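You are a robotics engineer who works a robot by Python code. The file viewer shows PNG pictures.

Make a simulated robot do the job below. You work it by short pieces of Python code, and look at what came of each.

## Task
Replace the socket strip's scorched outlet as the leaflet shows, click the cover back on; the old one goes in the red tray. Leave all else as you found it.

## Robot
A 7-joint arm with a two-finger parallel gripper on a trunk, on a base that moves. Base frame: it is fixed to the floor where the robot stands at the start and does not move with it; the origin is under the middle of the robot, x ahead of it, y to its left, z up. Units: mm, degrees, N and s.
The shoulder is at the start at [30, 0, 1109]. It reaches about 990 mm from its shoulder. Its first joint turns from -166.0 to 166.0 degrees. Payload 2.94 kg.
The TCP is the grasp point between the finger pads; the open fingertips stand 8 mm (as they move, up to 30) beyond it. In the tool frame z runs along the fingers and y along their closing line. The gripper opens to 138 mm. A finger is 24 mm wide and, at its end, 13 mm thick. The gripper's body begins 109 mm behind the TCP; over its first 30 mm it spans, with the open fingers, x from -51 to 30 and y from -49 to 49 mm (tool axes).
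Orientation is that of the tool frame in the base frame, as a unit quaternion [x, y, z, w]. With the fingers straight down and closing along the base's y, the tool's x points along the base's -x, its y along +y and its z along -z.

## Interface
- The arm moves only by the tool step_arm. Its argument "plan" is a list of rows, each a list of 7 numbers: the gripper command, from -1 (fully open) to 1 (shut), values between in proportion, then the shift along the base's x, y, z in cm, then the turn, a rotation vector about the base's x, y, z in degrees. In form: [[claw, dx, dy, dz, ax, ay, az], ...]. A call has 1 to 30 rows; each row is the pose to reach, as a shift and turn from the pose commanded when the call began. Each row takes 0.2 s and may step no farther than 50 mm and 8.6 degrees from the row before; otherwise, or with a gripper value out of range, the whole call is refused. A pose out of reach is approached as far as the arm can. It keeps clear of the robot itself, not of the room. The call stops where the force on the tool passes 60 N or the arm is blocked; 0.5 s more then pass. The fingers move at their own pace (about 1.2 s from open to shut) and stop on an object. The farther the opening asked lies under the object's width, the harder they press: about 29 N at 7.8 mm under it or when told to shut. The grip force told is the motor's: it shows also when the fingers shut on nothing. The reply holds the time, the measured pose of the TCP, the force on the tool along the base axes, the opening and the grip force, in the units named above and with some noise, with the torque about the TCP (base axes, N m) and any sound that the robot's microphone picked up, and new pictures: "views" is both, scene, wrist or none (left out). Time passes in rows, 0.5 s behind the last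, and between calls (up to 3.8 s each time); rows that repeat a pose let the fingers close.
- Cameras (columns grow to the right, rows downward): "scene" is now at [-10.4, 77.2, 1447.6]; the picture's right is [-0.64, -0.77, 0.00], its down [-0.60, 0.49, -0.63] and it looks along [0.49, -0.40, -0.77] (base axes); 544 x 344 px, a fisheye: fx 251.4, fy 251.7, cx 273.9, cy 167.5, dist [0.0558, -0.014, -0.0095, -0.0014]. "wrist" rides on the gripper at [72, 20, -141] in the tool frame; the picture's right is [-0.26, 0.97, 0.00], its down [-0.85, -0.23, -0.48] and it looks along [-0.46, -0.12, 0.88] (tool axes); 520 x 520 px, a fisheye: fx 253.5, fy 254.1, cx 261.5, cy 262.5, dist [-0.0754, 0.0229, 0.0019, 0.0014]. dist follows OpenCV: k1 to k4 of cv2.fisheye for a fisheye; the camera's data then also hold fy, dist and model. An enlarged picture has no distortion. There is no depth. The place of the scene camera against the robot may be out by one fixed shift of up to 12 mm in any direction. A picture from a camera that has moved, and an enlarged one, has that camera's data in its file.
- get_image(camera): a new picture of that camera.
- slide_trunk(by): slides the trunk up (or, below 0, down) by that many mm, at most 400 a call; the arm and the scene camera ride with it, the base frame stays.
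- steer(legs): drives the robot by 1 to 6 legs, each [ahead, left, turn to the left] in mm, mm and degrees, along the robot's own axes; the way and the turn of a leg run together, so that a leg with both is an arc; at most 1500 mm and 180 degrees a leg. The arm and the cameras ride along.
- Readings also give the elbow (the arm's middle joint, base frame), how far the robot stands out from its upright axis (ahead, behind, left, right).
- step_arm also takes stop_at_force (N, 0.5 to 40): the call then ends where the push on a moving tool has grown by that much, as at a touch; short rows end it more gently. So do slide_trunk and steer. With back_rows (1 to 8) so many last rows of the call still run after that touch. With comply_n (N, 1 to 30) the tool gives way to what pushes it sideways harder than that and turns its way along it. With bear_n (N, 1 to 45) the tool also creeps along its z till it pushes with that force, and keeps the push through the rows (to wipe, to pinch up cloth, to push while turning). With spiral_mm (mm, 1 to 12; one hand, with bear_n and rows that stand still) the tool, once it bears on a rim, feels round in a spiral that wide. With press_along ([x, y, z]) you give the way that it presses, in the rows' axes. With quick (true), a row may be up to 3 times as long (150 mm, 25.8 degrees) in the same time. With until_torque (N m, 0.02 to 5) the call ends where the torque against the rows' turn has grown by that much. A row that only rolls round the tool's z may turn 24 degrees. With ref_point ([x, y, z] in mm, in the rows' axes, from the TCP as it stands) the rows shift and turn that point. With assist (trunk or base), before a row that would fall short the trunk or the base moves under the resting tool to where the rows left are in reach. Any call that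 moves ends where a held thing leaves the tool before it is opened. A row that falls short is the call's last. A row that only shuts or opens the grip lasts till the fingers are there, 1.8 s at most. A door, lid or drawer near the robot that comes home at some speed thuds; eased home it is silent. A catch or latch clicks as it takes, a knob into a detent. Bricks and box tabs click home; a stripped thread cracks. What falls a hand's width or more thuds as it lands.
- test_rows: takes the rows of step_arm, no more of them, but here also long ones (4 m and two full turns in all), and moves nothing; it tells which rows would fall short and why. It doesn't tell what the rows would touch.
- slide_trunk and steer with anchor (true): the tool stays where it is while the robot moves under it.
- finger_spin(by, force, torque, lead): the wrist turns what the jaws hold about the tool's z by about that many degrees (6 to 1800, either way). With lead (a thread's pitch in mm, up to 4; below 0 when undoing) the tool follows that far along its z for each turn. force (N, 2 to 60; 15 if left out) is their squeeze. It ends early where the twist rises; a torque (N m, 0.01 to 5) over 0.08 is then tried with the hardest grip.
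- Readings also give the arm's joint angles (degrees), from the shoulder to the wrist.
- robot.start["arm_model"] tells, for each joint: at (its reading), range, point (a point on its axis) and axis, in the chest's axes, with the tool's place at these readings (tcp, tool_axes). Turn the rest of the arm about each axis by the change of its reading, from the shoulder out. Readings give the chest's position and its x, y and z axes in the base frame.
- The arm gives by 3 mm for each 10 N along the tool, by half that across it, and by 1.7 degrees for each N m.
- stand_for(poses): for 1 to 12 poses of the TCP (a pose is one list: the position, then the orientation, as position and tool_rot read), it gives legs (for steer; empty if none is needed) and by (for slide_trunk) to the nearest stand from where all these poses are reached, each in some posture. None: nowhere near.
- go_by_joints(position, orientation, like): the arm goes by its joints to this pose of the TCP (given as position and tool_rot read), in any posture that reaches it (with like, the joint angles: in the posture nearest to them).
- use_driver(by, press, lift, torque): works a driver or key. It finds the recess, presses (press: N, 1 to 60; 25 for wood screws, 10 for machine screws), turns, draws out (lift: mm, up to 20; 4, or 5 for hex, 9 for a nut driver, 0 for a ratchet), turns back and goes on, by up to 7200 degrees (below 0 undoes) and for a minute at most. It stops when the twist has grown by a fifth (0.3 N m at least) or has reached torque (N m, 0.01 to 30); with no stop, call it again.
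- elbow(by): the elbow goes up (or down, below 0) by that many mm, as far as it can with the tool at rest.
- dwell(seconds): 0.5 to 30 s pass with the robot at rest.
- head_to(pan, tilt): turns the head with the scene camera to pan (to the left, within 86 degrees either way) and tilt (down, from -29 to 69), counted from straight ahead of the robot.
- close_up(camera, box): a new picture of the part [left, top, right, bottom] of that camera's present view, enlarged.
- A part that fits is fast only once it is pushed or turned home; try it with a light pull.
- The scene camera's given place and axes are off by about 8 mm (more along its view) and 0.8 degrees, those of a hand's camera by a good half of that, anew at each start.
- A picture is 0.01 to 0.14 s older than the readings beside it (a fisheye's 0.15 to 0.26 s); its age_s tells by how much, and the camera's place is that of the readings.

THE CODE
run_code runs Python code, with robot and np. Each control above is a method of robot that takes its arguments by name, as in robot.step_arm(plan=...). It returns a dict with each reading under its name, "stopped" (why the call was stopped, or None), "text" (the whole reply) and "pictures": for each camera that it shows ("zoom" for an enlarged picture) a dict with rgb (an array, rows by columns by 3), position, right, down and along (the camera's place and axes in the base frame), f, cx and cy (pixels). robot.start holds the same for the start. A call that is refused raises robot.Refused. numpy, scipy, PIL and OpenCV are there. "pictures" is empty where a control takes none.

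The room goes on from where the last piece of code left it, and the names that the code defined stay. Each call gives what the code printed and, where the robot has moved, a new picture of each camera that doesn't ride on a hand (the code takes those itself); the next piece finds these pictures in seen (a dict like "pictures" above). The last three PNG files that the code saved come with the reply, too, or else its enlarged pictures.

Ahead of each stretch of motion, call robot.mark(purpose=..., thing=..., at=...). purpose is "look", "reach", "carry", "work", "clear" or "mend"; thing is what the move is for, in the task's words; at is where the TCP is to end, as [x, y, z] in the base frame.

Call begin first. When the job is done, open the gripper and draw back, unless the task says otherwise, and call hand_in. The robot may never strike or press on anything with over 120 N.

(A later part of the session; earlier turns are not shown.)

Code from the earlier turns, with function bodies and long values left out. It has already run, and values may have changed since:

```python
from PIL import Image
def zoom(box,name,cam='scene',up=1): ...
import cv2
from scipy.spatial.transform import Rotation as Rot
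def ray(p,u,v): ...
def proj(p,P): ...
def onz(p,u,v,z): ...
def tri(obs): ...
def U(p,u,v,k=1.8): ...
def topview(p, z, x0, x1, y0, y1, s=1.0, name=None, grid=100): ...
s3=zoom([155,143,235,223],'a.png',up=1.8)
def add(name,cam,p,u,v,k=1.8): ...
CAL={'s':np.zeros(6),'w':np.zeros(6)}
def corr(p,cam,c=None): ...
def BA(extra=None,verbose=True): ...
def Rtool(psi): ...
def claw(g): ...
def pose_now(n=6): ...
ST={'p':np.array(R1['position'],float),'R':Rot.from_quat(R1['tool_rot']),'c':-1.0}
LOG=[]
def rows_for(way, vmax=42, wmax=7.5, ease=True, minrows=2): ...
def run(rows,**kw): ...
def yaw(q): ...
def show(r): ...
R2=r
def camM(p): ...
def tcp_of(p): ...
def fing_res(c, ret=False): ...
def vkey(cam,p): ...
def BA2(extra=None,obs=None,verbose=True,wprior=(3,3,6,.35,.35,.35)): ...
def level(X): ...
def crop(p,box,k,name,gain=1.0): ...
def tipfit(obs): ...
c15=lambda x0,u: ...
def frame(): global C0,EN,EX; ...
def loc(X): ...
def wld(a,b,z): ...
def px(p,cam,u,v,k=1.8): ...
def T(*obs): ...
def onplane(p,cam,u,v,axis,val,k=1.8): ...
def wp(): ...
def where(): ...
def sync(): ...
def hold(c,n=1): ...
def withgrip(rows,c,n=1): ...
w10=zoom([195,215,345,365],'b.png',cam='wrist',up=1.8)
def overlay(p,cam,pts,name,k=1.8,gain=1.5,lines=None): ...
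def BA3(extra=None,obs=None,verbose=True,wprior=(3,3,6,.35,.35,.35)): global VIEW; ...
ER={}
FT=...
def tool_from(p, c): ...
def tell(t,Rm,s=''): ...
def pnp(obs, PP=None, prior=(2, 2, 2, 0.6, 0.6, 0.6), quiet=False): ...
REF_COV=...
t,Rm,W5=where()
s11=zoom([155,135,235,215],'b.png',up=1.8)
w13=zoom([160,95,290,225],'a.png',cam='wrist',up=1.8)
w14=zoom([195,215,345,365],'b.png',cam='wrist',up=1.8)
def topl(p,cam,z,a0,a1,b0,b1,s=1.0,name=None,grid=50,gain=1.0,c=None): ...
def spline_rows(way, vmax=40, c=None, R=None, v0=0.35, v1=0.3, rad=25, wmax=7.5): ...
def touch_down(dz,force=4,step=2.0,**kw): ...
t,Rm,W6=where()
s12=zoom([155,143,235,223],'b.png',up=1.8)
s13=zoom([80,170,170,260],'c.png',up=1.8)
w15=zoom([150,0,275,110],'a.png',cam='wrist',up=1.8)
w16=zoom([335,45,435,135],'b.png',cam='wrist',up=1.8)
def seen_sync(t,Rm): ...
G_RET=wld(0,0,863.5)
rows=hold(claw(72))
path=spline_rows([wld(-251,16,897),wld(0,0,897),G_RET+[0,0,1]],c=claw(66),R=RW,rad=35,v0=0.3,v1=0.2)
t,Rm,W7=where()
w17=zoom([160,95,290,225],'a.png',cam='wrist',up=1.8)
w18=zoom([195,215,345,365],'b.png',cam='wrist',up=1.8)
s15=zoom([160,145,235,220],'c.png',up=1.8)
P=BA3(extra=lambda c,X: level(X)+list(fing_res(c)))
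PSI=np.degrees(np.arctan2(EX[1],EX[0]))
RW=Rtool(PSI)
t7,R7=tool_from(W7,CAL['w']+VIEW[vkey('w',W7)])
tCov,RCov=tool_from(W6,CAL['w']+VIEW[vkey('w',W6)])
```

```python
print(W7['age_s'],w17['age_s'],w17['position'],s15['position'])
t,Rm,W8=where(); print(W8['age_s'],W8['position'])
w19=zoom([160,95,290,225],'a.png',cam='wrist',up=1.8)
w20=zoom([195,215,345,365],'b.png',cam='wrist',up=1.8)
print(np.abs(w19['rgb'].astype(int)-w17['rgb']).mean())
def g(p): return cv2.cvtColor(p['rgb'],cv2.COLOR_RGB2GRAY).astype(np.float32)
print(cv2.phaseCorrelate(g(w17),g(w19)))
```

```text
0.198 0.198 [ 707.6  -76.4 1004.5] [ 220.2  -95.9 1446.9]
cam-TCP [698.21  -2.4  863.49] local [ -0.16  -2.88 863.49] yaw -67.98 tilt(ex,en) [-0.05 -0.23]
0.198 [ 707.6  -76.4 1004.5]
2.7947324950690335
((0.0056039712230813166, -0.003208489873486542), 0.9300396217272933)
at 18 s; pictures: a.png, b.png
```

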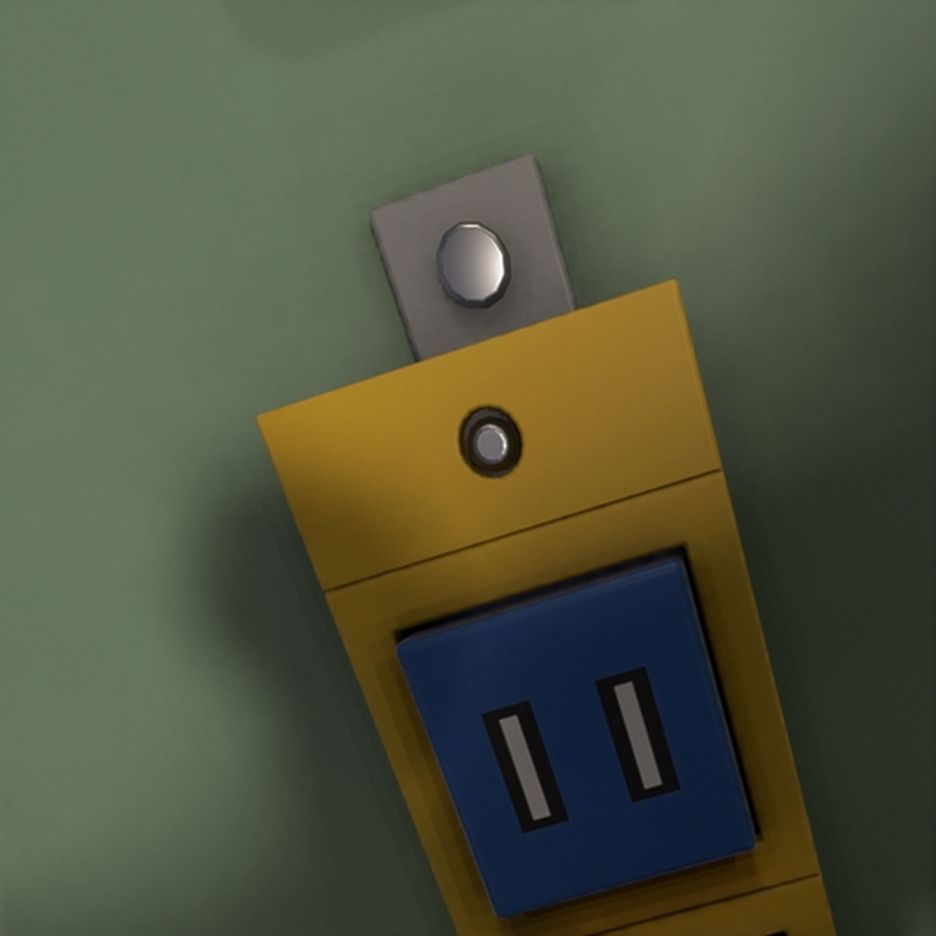

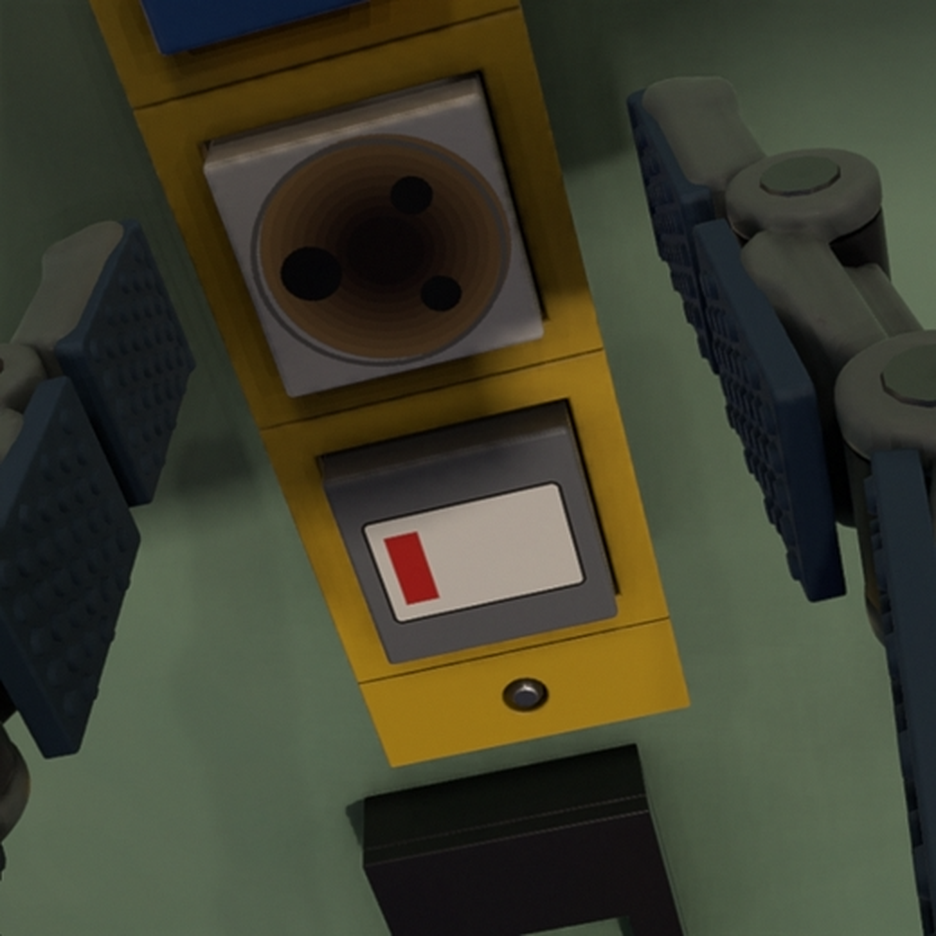

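```python
# this view was taken in motion: give it a loose pose prior in later fits
ST['p']=wld(-0.4,-2.8,864.5); ST['R']=Rot.from_matrix(tcp_of(W8)[1])
G_RET=wld(0,0,863.4)
rows=rows_for([(G_RET,RW,claw(58))],minrows=1,ease=False)
r=run(rows)
t,Rm,W9=where()
w21=zoom([160,95,290,225],'a.png',cam='wrist',up=1.8)
w22=zoom([195,215,345,365],'b.png',cam='wrist',up=1.8)
def track(p0,d0,p1,win=22,search=40,init=None):
    # follow marked features from picture p0 to p1 (coordinates in 1.8x pictures)
    a=cv2.resize(p0['rgb'],None,fx=1.8,fy=1.8,interpolation=cv2.INTER_CUBIC).astype(np.float32); b=cv2.resize(p1['rgb'],None,fx=1.8,fy=1.8,interpolation=cv2.INTER_CUBIC).astype(np.float32)
    out={}
    for n,(u,v) in d0.items():
        u,v=int(round(u)),int(round(v)); U,V=(u,v) if init is None else [int(round(x)) for x in init[n]]
        if min(u,v)<win or max(u,v)>=a.shape[0]-win: continue
        tpl=a[v-win:v+win+1,u-win:u+win+1]
        x0,y0=max(0,U-win-search),max(0,V-win-search); reg=b[y0:V+win+search+1,x0:U+win+search+1]
        if reg.shape[0]<=tpl.shape[0]+2 or reg.shape[1]<=tpl.shape[1]+2: continue
        m=cv2.matchTemplate(reg,tpl,cv2.TM_CCOEFF_NORMED); _,mx,_,(i,j)=cv2.minMaxLoc(m)
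        if mx<0.85 or not(0<i<m.shape[1]-1 and 0<j<m.shape[0]-1): continue
        di=0.5*(m[j,i-1]-m[j,i+1])/(m[j,i-1]-2*m[j,i]+m[j,i+1]); dj=0.5*(m[j-1,i]-m[j+1,i])/(m[j-1,i]-2*m[j,i]+m[j+1,i])
        out[n]=(x0+i+di+win+d0[n][0]-u,y0+j+dj+win+d0[n][1]-v)
    return out
D17=dict(yRR=(257,417),yFR=(677,280),pinR=(490,443),scR=(474,264),tRR=(370,211),tFR=(534,154),u1=(525,767),u2=(638,735),bRR=(396,645),bFR=(680,558),bFL=(755,849))
D18=dict(yRL=(392,768),yFL=(690,706),pinL=(526,694),ob=(311,273),o1=(441,293),o2=(411,195),rRR=(384,538),rFR=(417,532),rFL=(439,598),rRL=(406,604),oRL=(290,397),oFL=(543,335),gRL=(391,664),gFL=(619,617))
d1=track(w17,D17,w21,win=36); d2=track(w18,D18,w22,win=36); print(d1,d2)
c9,t9,R9=pnp([(w21,d1),(w22,d2)])
```

```text
t 18.8 pos [699.8, 0.3, 863.1] cmd [700.94  -1.47 863.4 ] yaw (np.float64(-67.98413255683496), array([-0.1 ,  0.06])) F [0.3, 0.7, 0.6] T [0.04, 0.02, -0.01] gap 57.7 grip 0.1 stop None
["joints allow a turn about the tool's z of: [320.0, -130.0]"]
cam-TCP [700.54  -0.07 861.71] local [ -1.44   0.15 861.71] yaw -67.87 tilt(ex,en) [-0.16 -0.24]
{'yRR': (np.float32(267.34863), np.float32(417.60962)), 'yFR': (np.float32(700.47974), np.float32(275.9956)), 'pinR': (np.float32(507.2207), np.float32(443.8991)), 'scR': (np.float32(489.53333), np.float32(261.1078)), 'tRR': (np.float32(381.8786), np.float32(206.97449)), 'tFR': (np.float32(550.249), np.float32(148.45703)), 'u1': (np.float32(544.9857), np.float32(786.0332)), 'u2': (np.float32(661.9839), np.float32(757.0327)), 'bRR': (np.float32(409.84753), np.float32(651.4319)), 'bFR': (np.float32(701.8423), np.float32(561.8456)), 'bFL': (np.float32(777.25854), np.float32(860.62085))} {'yRL': (np.float32(407.69116), np.float32(789.4695)), 'yFL': (np.float32(713.80005), np.float32(730.4275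)), 'pinL': (np.float32(546.5178), np.float32(718.27637)), 'ob': (np.float32(329.69214), np.float32(292.307)), 'o1': (np.float32(463.9311), np.float32(312.44507)), 'o2': (np.float32(433.57263), np.float32(212.18222)), 'rRR': (np.float32(402.95868), np.float32(561.17554)), 'rFR': (np.float32(436.60767), np.float32(555.0073)), 'rFL': (np.float32(459.14844), np.float32(622.1665)), 'rRL': (np.float32(425.26056), np.float32(628.2307)), 'oRL': (np.float32(307.95422), np.float32(418.01746)), 'oFL': (np.float32(566.7219), np.float32(354.7119)), 'gRL': (np.float32(409.05103), np.float32(688.26025)), 'gFL': (np.float32(642.1781), np.float32(640.6769))}
Traceback (most recent call last):
  File "code29", line 28, in <module>
    c9,t9,R9=pnp([(w21,d1),(w22,d2)])
             ~~~^^^^^^^^^^^^^^^^^^^^^
  File "code21", line 12, in pnp
    s=least_squares(f,np.zeros(6),loss='soft_l1',f_scale=2)
  File "code21", line 10, in f
    o,dd=ray(q,(u+.5)/1.8-.5,(vv+.5)/1.8-.5); D=PP[n]-o; res+=list(np.cross(D,dd)/(0.08+np.linalg.norm(D)*0.0004))
                                                ~~^^^
KeyError: 'scR'
at 19 s; pictures: scene, a.png, b.png
```

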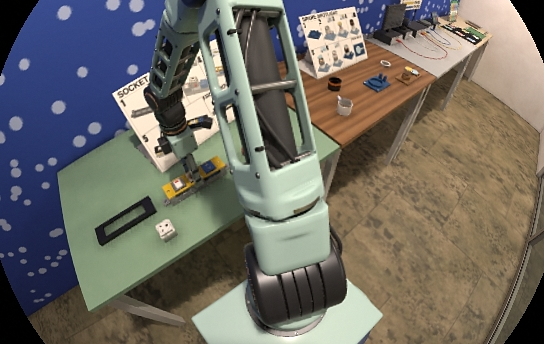

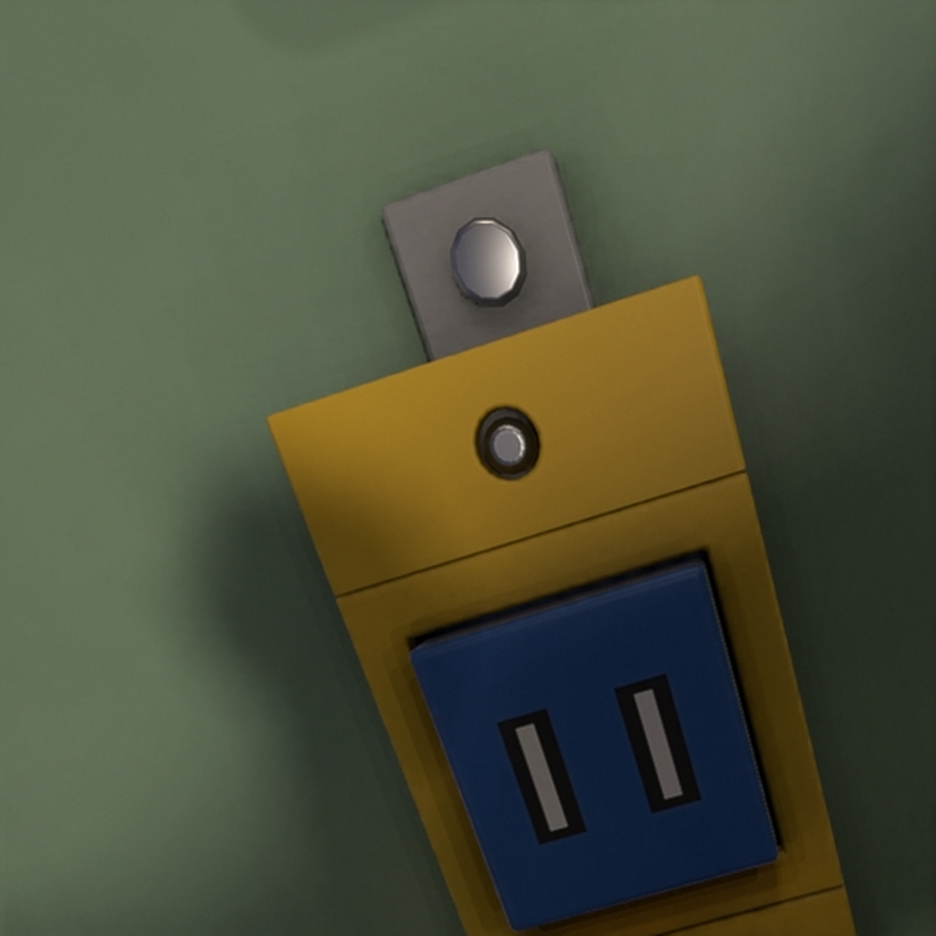

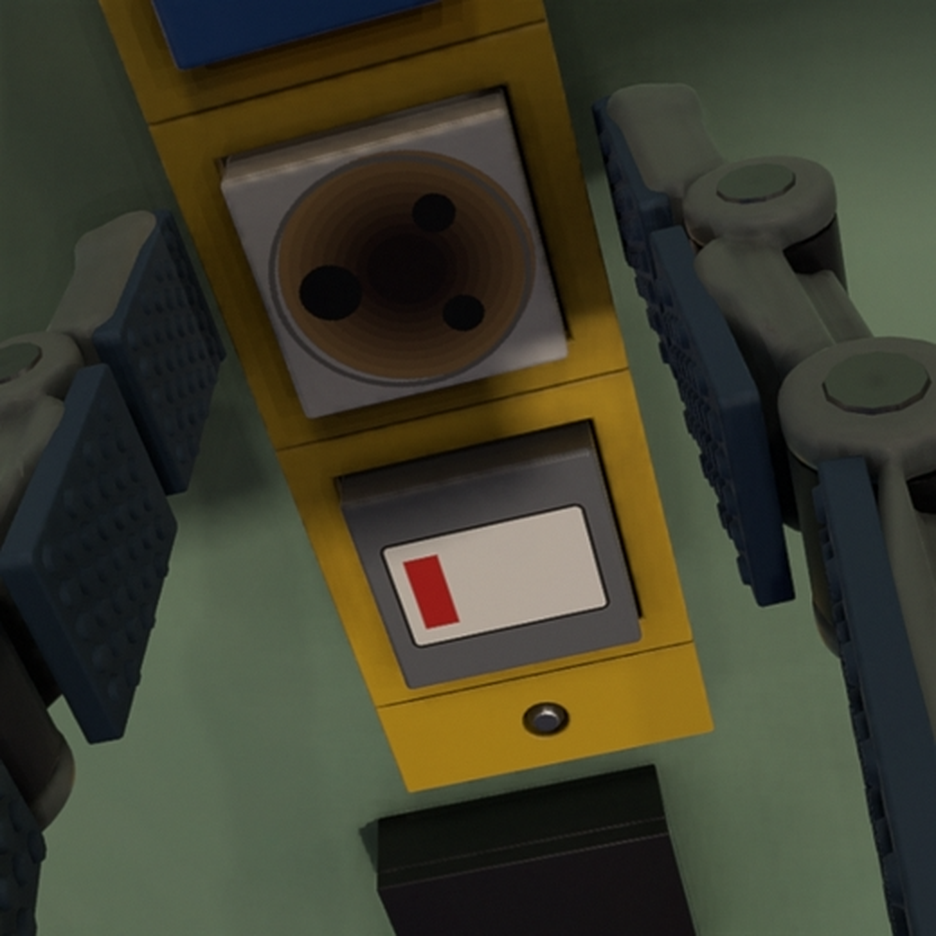

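```python
P['scR']=wld(110,0,814.3)
d1.update(u1=(541,778),u2=(658,745))
c9,t9,R9=pnp([(w21,d1),(w22,d2)],prior=(3,3,3,.6,.6,.6))
FT.append([(w22,(u+.5)/1.8-.5,(v+.5)/1.8-.5,sx,sy) for u,v,sx,sy in [(593,107,1,1),(168,213,1,-1),(227,357,-1,-1)]])
print([tipfit(f) for f in FT])
```

```text
res [0.2 0.1 0.2 0.7 0.7 0.8 0.8 0.7 0.9 1.  0.1 3.  1.4 0.8 0.3 1.  0.1 0.5
 0.6 0.9 0.4 0.2 1.1 0.3 0.3] v [ 0.48 -1.18 -1.45 -0.05 -0.19  0.07]
seen local [  0.13  -0.15 862.5 ] yaw rel -0.01 tilt(ex,en) [-0.18 -0.09]
[(array([11.97, 46.41, 14.15]), np.float64(0.21651153675228274)), (array([11.72, 37.23, 17.07]), np.float64(0.4087112963657873)), (array([11.71, 33.75, 18.53]), np.float64(0.2280223752416468)), (array([11.71, 29.07, 18.45]), np.float64(0.18006822828900582))]
at 19 s; pictures: none, as the robot has not moved
```

```python
seen_sync(t9,R9)
r=run(hold(1.0))
w23=zoom([160,95,290,225],'a.png',cam='wrist',up=1.8)
w24=zoom([195,215,345,365],'b.png',cam='wrist',up=1.8)
d3=track(w21,d1,w23,win=36); d4=track(w22,d2,w24,win=36)
cR,tR,RR=pnp([(w23,d3),(w24,d4)],prior=(3,3,3,.6,.6,.6))
REF_RET=[(w23,d3),(w24,d4)]
if 47<r['finger_gap']<54:
    robot.mark(purpose='carry',thing='yellow retaining plate',at=wld(20,-98,826).tolist())
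    r=run([[1,0,0,z/10,0,0,0] for z in (2,5,9,14,20,25,26)],stop_at_force=12)
    w25=zoom([160,95,290,225],'a.png',cam='wrist',up=1.8)
    w26=zoom([195,215,345,365],'b.png',cam='wrist',up=1.8)
    s16=zoom([160,140,235,215],'c.png',up=1.8)
```

```text
t 19.8 pos [699.7, 0.3, 863.2] cmd [700.85  -1.64 862.5 ] yaw (np.float64(-67.98413255683496), array([-0.1 ,  0.06])) F [0.1, 0.0, 0.3] T [0.03, 0.02, 0.01] gap 52.0 grip 28.7 stop None
['mean force: [-0.27, 0.14, 0.0]', "joints allow a turn about the tool's z of: [320.0, -130.0]"]
res [0.6 0.6 0.4 0.6 0.8 0.9 3.5 3.6 1.  1.4 0.5 2.9 1.6 0.7 0.3 0.9 0.4 0.5
 0.6 1.1 0.4 0.4 1.2 0.3 0.3] v [ 0.1  -1.31 -1.29 -0.09 -0.13  0.07]
seen local [  0.12   0.   862.35] yaw rel 0.00 tilt(ex,en) [-0.21 -0.13]
t 21.5 pos [700.8, 0.7, 890.0] cmd [700.85  -1.64 888.5 ] yaw (np.float64(-67.98413255683496), array([-0.1 ,  0.06])) F [0.4, -0.3, -0.3] T [0.04, 0.02, 0.0] gap 52.0 grip 28.8 stop None
["joints allow a turn about the tool's z of: [320.0, -130.0]"]
at 22 s; pictures: scene, a.png, b.png, c.png
```

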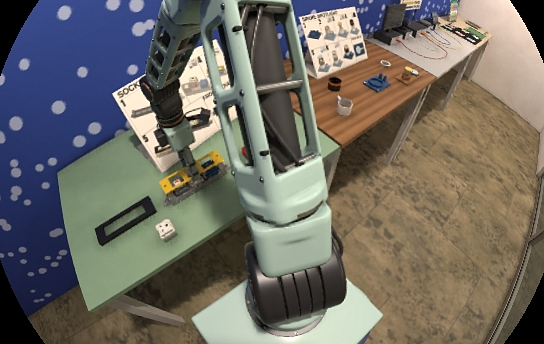

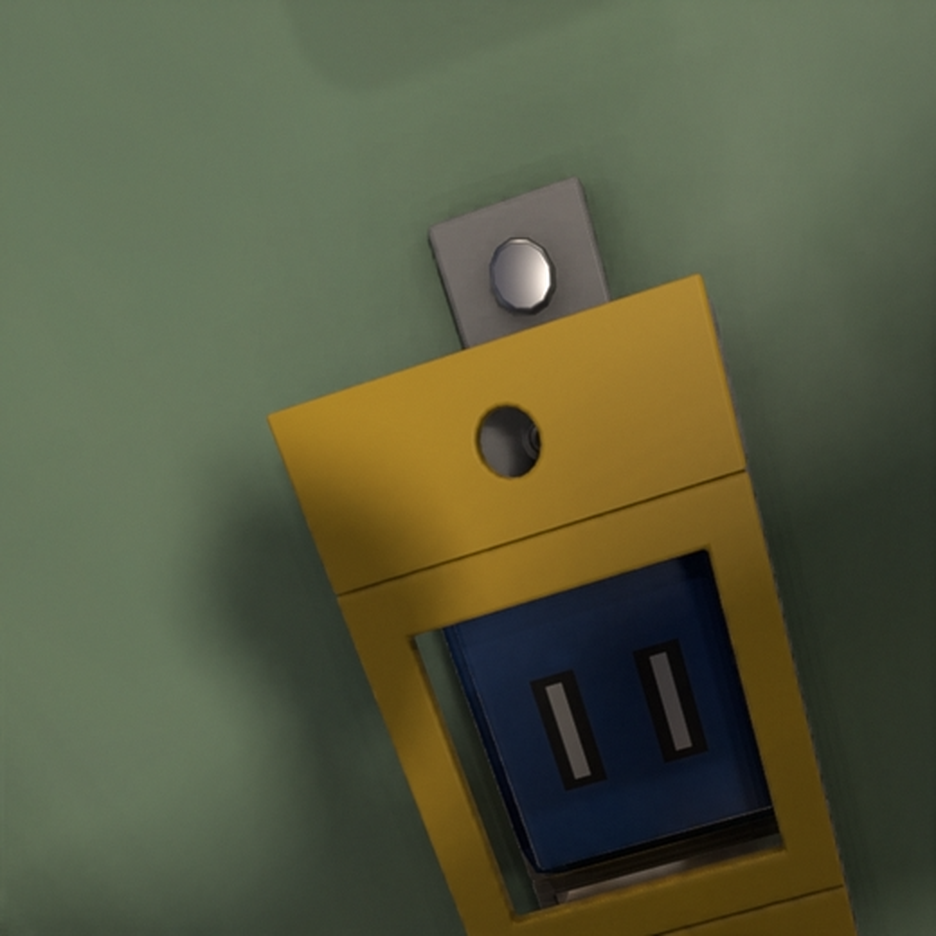

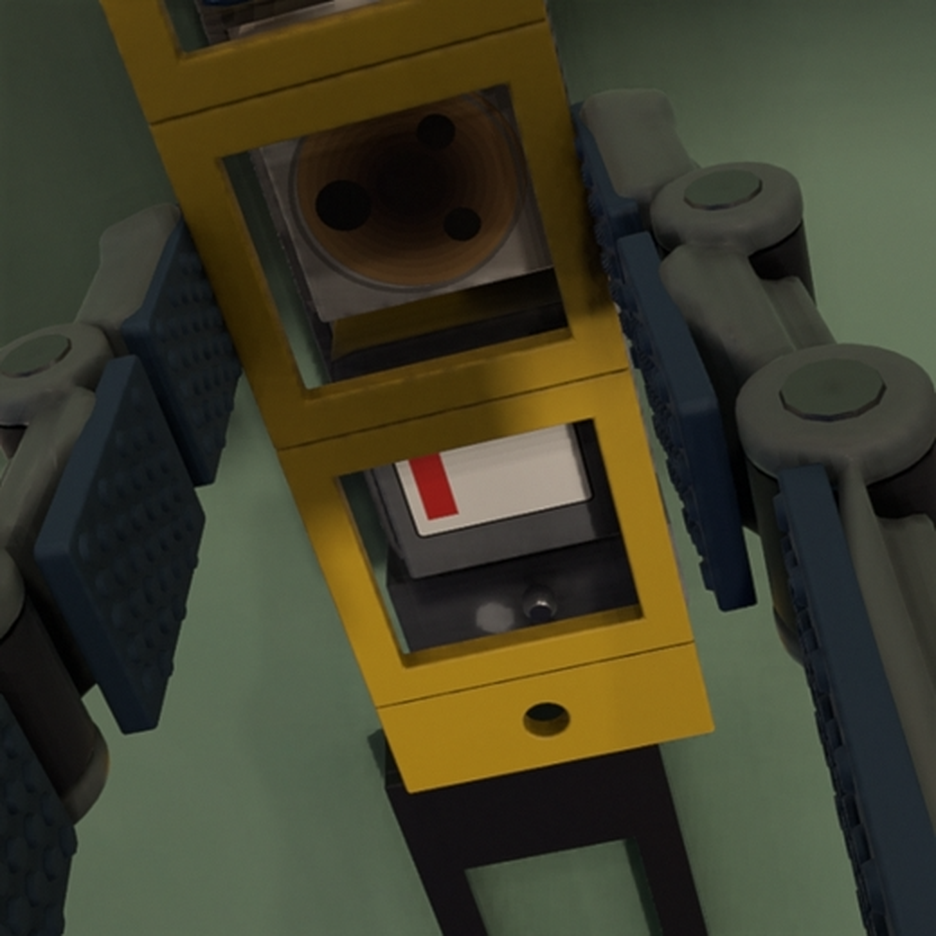

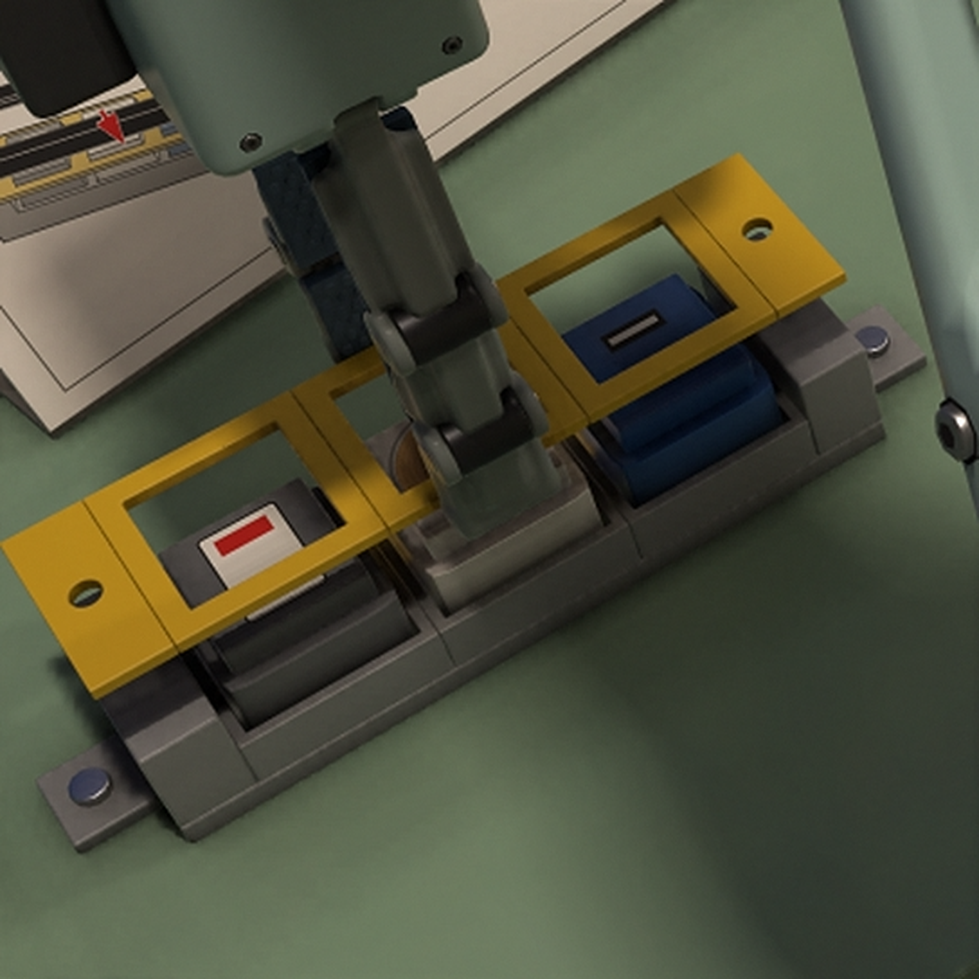

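```python
def run(rows,**kw):
    r=robot.step_arm(plan=rows,**kw); LOG.append(r)
    l=rows[-1]
    if r['stopped'] is None:
        ST['p']=ST['p']+np.array(l[1:4])*10; ST['R']=Rot.from_rotvec(np.radians(l[4:7]))*ST['R']
    else:
        d=np.array(l[1:4])*10; n=np.linalg.norm(d)
        if n>0: d/=n; ST['p']=ST['p']+d*((np.array(r['position'])-ST['p'])@d)
    ST['c']=l[0]
    show(r); return r
def show(r):
    print('t',r['time_s'],'pos',loc(r['position']),'cmd',loc(ST['p']),'yaw %.2f'%(yaw(r['tool_rot'])[0]-PSI),'F(ex,en,z)',np.array([np.dot(r['force'],EX),np.dot(r['force'],EN),r['force'][2]]),'T',r['ft_torque'],'gap',r['finger_gap'],'grip',r['grasp_force'])
    ex=[l for l in r['text'].split('\n') if l.split(':')[0] not in R2]
    if ex: print('   ',ex)
r=run(spline_rows([wld(20,-99,892),wld(20,-99,832)],rad=18,vmax=34,v1=0.25))
r=touch_down(10,force=3,step=1.5)
t,Rm,W10=where()
w27=zoom([160,95,290,225],'a.png',cam='wrist',up=1.8)
Image.fromarray(W10['rgb']).resize((1040,1040),Image.LANCZOS).save('b.png')
s17=zoom([160,150,250,240],'c.png',up=1.8)
```

```text
t 23.3 pos [ 18.34 -97.28 834.9 ] cmd [ 20. -99. 832.] yaw 0.03 F(ex,en,z) [ 0.37 -0.15 -0.1 ] T [0.04, 0.01, -0.01] gap 52.0 grip 28.0
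t 24.9 pos [ 18.17 -97.43 829.5 ] cmd [ 20.  -99.  829.5] yaw 0.03 F(ex,en,z) [-0.06  0.13  0.3 ] T [0.01, -0.02, 0.0] gap 52.0 grip 28.5
    ["stopped in row 5: the force on the tool changed by as much as was asked; the commanded pose now lies on the row's line, as far along as the tool got"]
cam-TCP [618.   -56.45 828.75] local [ 19.93 -97.49 828.75] yaw -68.04 tilt(ex,en) [-0.1 -0.2]
at 25 s; pictures: scene, a.png, b.png, c.png
```

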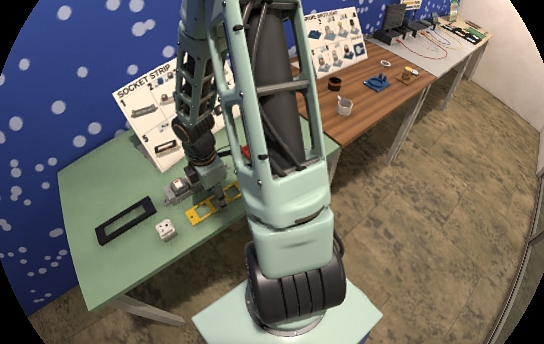

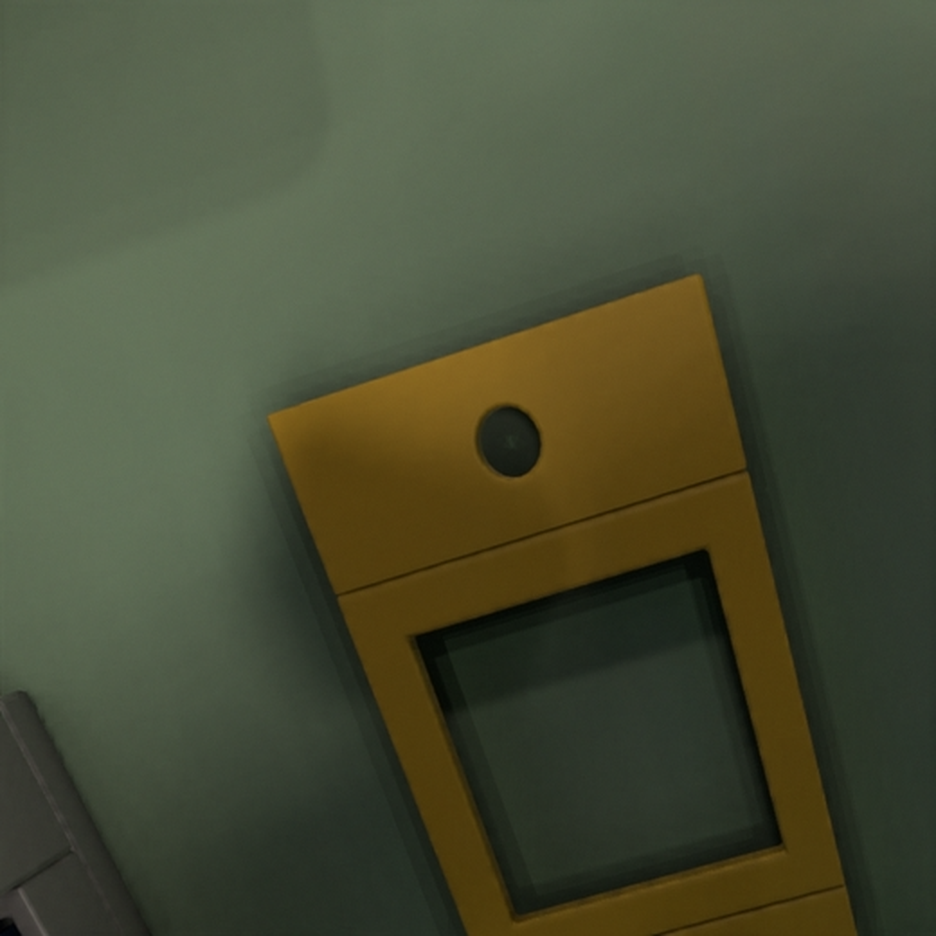

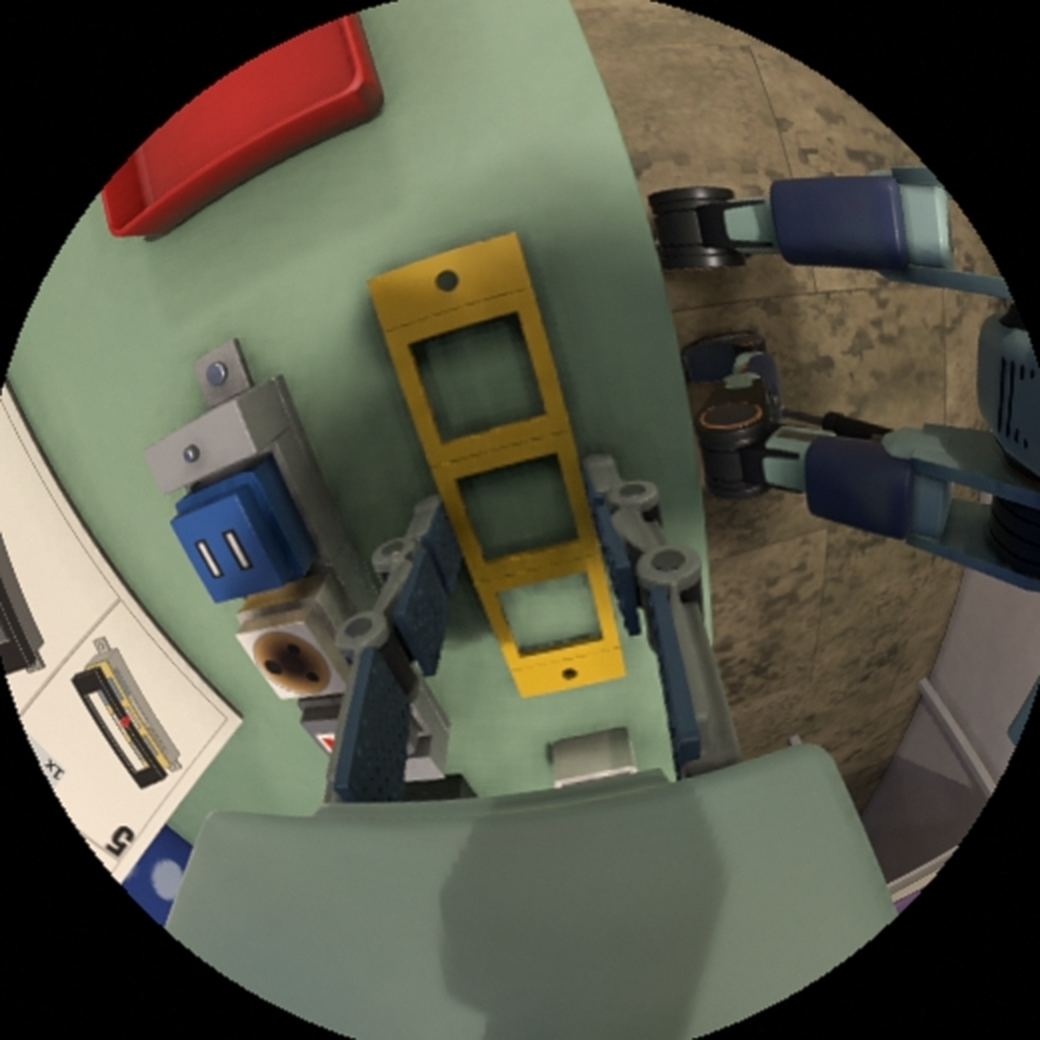

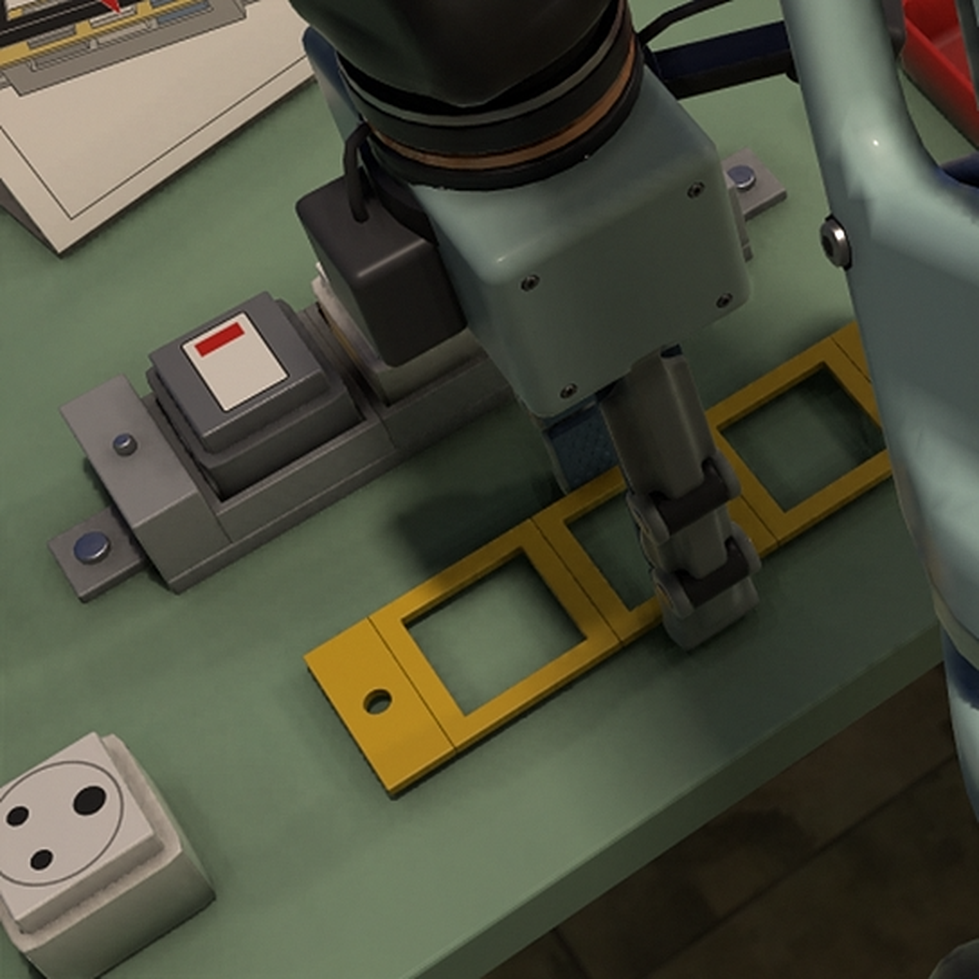

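```python
w28=zoom([65,160,195,310],'a.png',cam='wrist',up=1.8)
w29=zoom([100,270,200,385],'b.png',cam='wrist',up=1.8)
s18=zoom([162,168,206,212],'c.png',up=1.8)
```

```text
at 25 s; pictures: a.png, b.png, c.png
```

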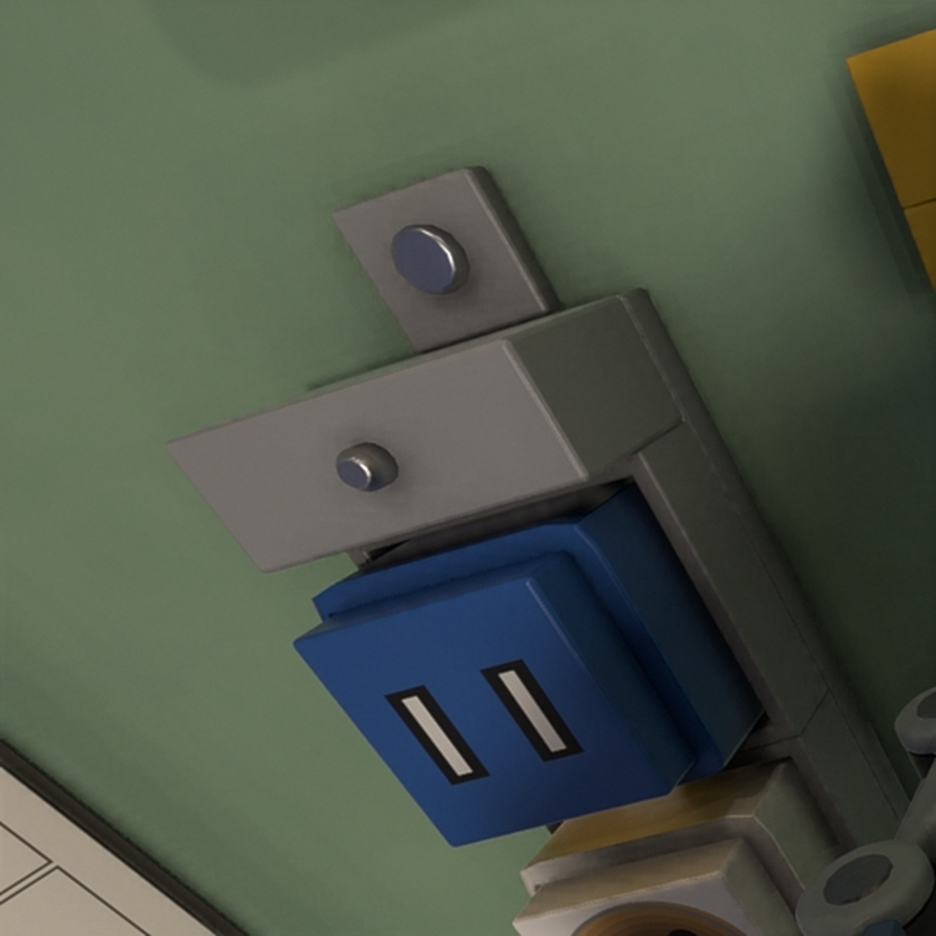

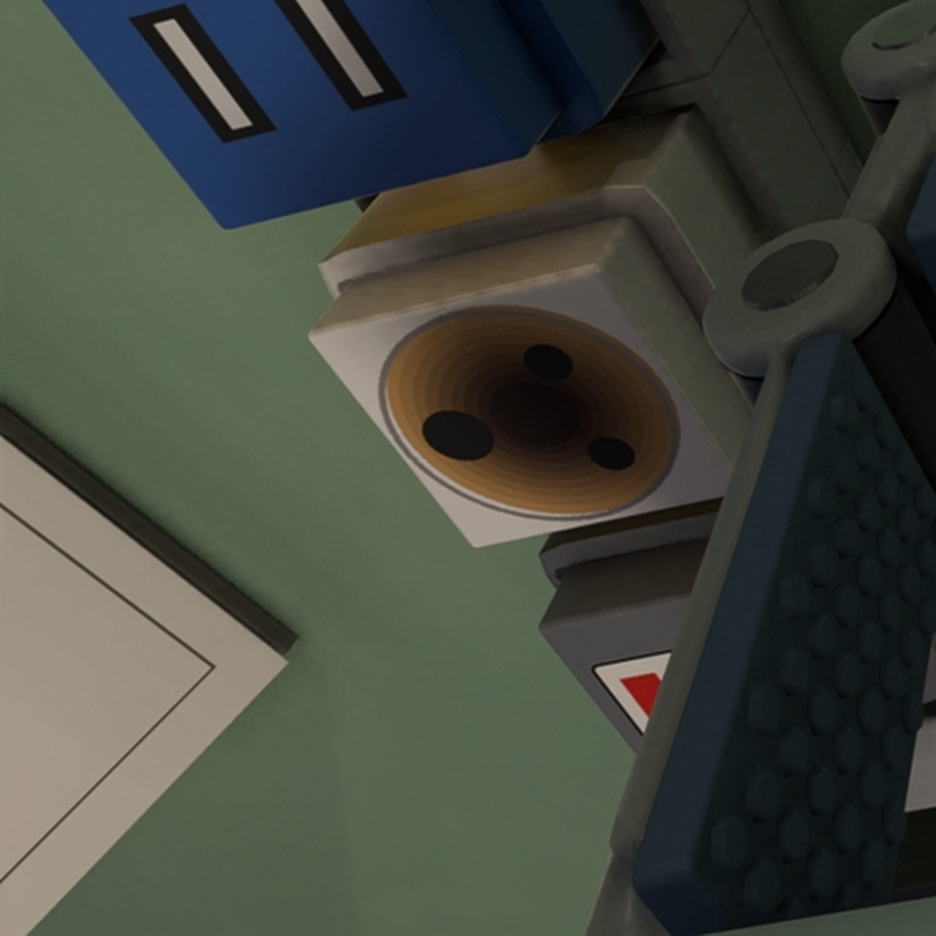

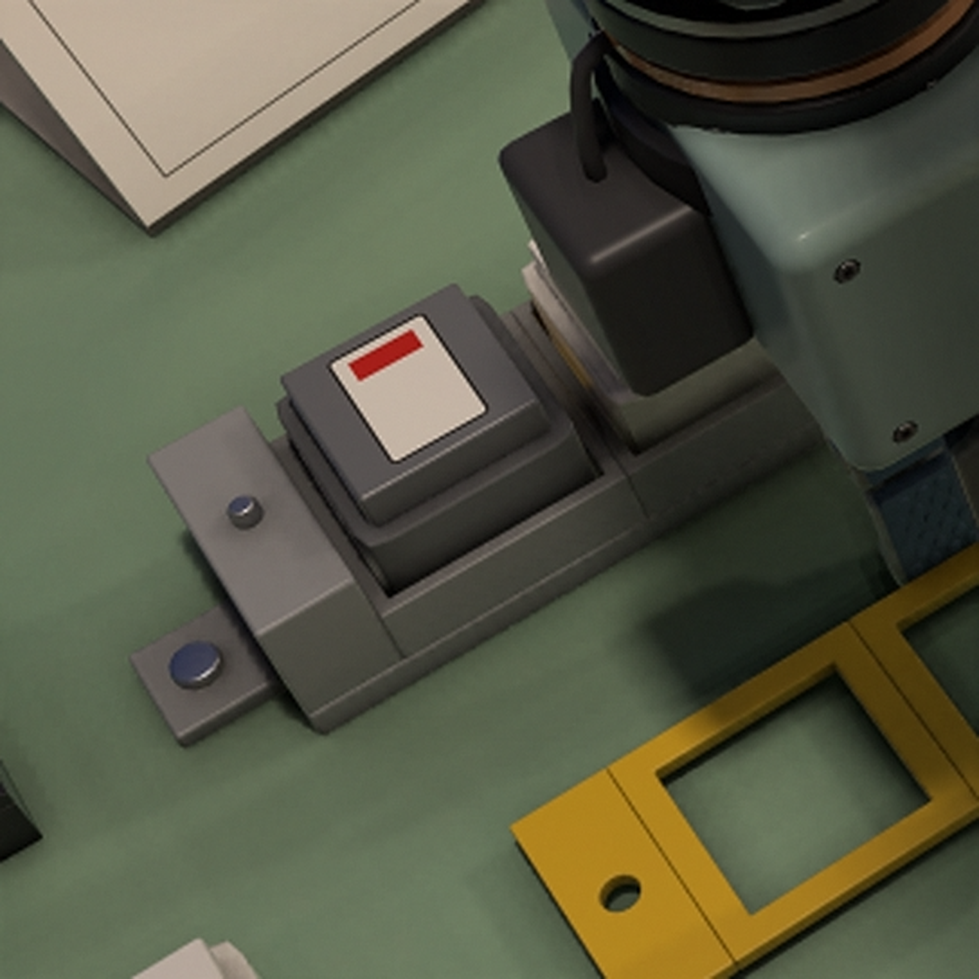

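```python
c10,t10,R10=pnp([(w28,dict(tRR=(331,213),tFR=(470,168),scR=(423,259),pinR=(353,472),u1=(437,735),u2=(532,710),bRR=(293,642),bFR=(528,579),bRL=(452,848),bFL=(671,795))),
 (w29,dict(ob=(458,435),o2=(548,362),o1=(611,454),oRR=(308,334),oFR=(599,266),oRL=(476,548),rRR=(620,680)))],prior=(3,3,3,.6,.6,.6))
def onpl(p,c,u,v,axis,val):
    o,d=ray(corr(p,'w',c),(u+.5)/1.8-.5,(v+.5)/1.8-.5); o=loc(o); d=np.array([d@EX,d@EN,d[2]]); return o+d*(val-o[axis])/d[axis]
print('post top',onpl(w28,c10,505,340,1,-25.8),onpl(w28,c10,588,476,1,-25.8))
print('wall top',onpl(w28,c10,640,452,1,-25.8),onpl(w28,c10,801,736,1,-25.8),onplane(s18,'s',386,618,1,-25.8),onplane(s18,'s',622,474,1,-25.8))
print('floor plate top/bottom',onpl(w28,c10,622,295,1,-25.8),onpl(w28,c10,645,290,1,-25.8),onplane(s18,'s',314,716,1,-25.8),onplane(s18,'s',322,733,1,-25.8))
zw=onpl(w28,c10,801,736,1,-25.8)[2]
print('pocket corners',onpl(w28,c10,630,476,2,zw),onpl(w29,c10,695,103,2,zw),onplane(s18,'s',388,597,2,zw),onplane(s18,'s',602,474,2,zw),onplane(s18,'s',634,453,2,zw))
print('old shoulder',onpl(w29,c10,644,186,2,843.8),onpl(w29,c10,319,265,2,843.8))
print('neck bottom',onpl(w29,c10,628,219,1,-18.3))
print('plate hole',onplane(s18,'s',620,892,2,812))
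```

```text
res [0.4 2.1 2.6 4.8 1.7 1.7 0.8 5.4 1.9 0.5 0.4 1.2 0.6 1.4 2.8 1.3 0.3] v [ 1.54 -1.19  1.65 -0.2  -0.42 -0.14]
seen local [ 19.61 -97.68 827.03] yaw rel -0.11 tilt(ex,en) [-0.17  0.27]
post top [ 97.56 -25.8  843.69] [ 78.61 -25.8  843.1 ]
wall top [ 77.63 -25.8  829.65] [ 25.42 -25.8  828.77] [-76.6  -25.8  829.73] [-26.37 -25.8  832.08]
floor plate top/bottom [ 97.87 -25.8  813.73] [ 97.44 -25.8  806.96] [-96.56 -25.8  814.17] [-97.01 -25.8  808.11]
pocket corners [ 74.56 -21.86 828.77] [ 22.1  -22.09 828.77] [-74.26 -20.91 828.77] [-29.12 -20.79 828.77] [-21.88 -20.21 828.77]
old shoulder [ 21.01 -21.09 843.8 ] [ 20.64  21.82 843.8 ]
neck bottom [ 18.18 -18.3  845.46]
plate hole [-67.75 -95.32 812.  ]
at 25 s; pictures: none, as the robot has not moved
```

```python
def path_rows(way,vmax=40,c=None,R=None,v0=0.35,rad=25,wmax=7.5,tail=(0.55,0.2,0.03),cspan=(0,0.75),rspan=(0,1)):
    Pp=[ST['p']]+[np.array(w,float) for w in way]
    pts=[Pp[0]]
    for i in range(1,len(Pp)-1):
        a,b,cc=Pp[i-1],Pp[i],Pp[i+1]
        r1=min(rad,np.linalg.norm(b-a)*(0.9 if i==1 else 0.5)); r2=min(rad,np.linalg.norm(cc-b)*(0.9 if i==len(Pp)-2 else 0.5))
        p0=b+(a-b)/np.linalg.norm(a-b)*r1; p1=b+(cc-b)/np.linalg.norm(cc-b)*r2
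        for s in np.linspace(0,1,12): pts.append((1-s)**2*p0+2*s*(1-s)*b+s*s*p1)
    pts.append(Pp[-1]); pts=np.array(pts)
    S=np.r_[0,np.cumsum(np.linalg.norm(np.diff(pts,axis=0),axis=1))]
    R=ST['R'] if R is None else R; dR=(R*ST['R'].inv()).as_rotvec(); c=ST['c'] if c is None else c
    n=0
    while True:
        w=np.r_[v0,(1+v0)/2+.05,np.ones(n),tail]
        if S[-1]/w.sum()<=vmax and np.degrees(np.linalg.norm(dR))/w.sum()/(rspan[1]-rspan[0])<=wmax: break
        n+=1
    f=np.cumsum(w)/w.sum(); rows=[]
    sp=lambda a,s: float(np.clip((a-s[0])/(s[1]-s[0]),0,1))
    for a in f:
        p=np.array([np.interp(a*S[-1],S,pts[:,k]) for k in range(3)])
        rows.append([float(v) for v in [ST['c']+(c-ST['c'])*sp(a,cspan)]+list((p-ST['p'])/10)+list(np.degrees(dR*sp(a,rspan)))])
    return rows
tRet=t10.copy()
ST['p']=wld(19.7,-97.7,828); ST['R']=RW
robot.mark(purpose='clear',thing='yellow retaining plate',at=wld(20,-98,870).tolist())
r=run(hold(claw(62)))
G_OLD=wld(0,0,854)
robot.mark(purpose='reach',thing='scorched outlet',at=G_OLD.tolist())
r=run(path_rows([wld(20,-98,893),wld(0,0,893),G_OLD],c=claw(56),rad=20,vmax=32))
t,Rm,W11=where()
w30=zoom([160,95,290,225],'a.png',cam='wrist',up=1.8)
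w31=zoom([195,215,345,365],'b.png',cam='wrist',up=1.8)
s19=zoom([160,150,250,240],'c.png',up=1.8)
```

```text
t 25.4 pos [ 18.17 -97.43 829.5 ] cmd [ 19.7 -97.7 828. ] yaw 0.03 F(ex,en,z) [ 0.06  0.41 -0.5 ] T [-0.03, 0.04, 0.03] gap 61.4 grip 0.0
    ['mean force: [0.06, 0.21, -0.09]']
t 27.7 pos [ -1.14  -0.77 855.1 ] cmd [  0.   0. 854.] yaw 0.03 F(ex,en,z) [-0.41  0.06 -0.3 ] T [0.0, 0.01, 0.0] gap 56.2 grip 0.1
cam-TCP [700.4   -0.44 856.6 ] local [ -1.15  -0.12 856.6 ] yaw -67.91 tilt(ex,en) [-0.1  -0.39]
at 28 s; pictures: scene, a.png, b.png, c.png
```

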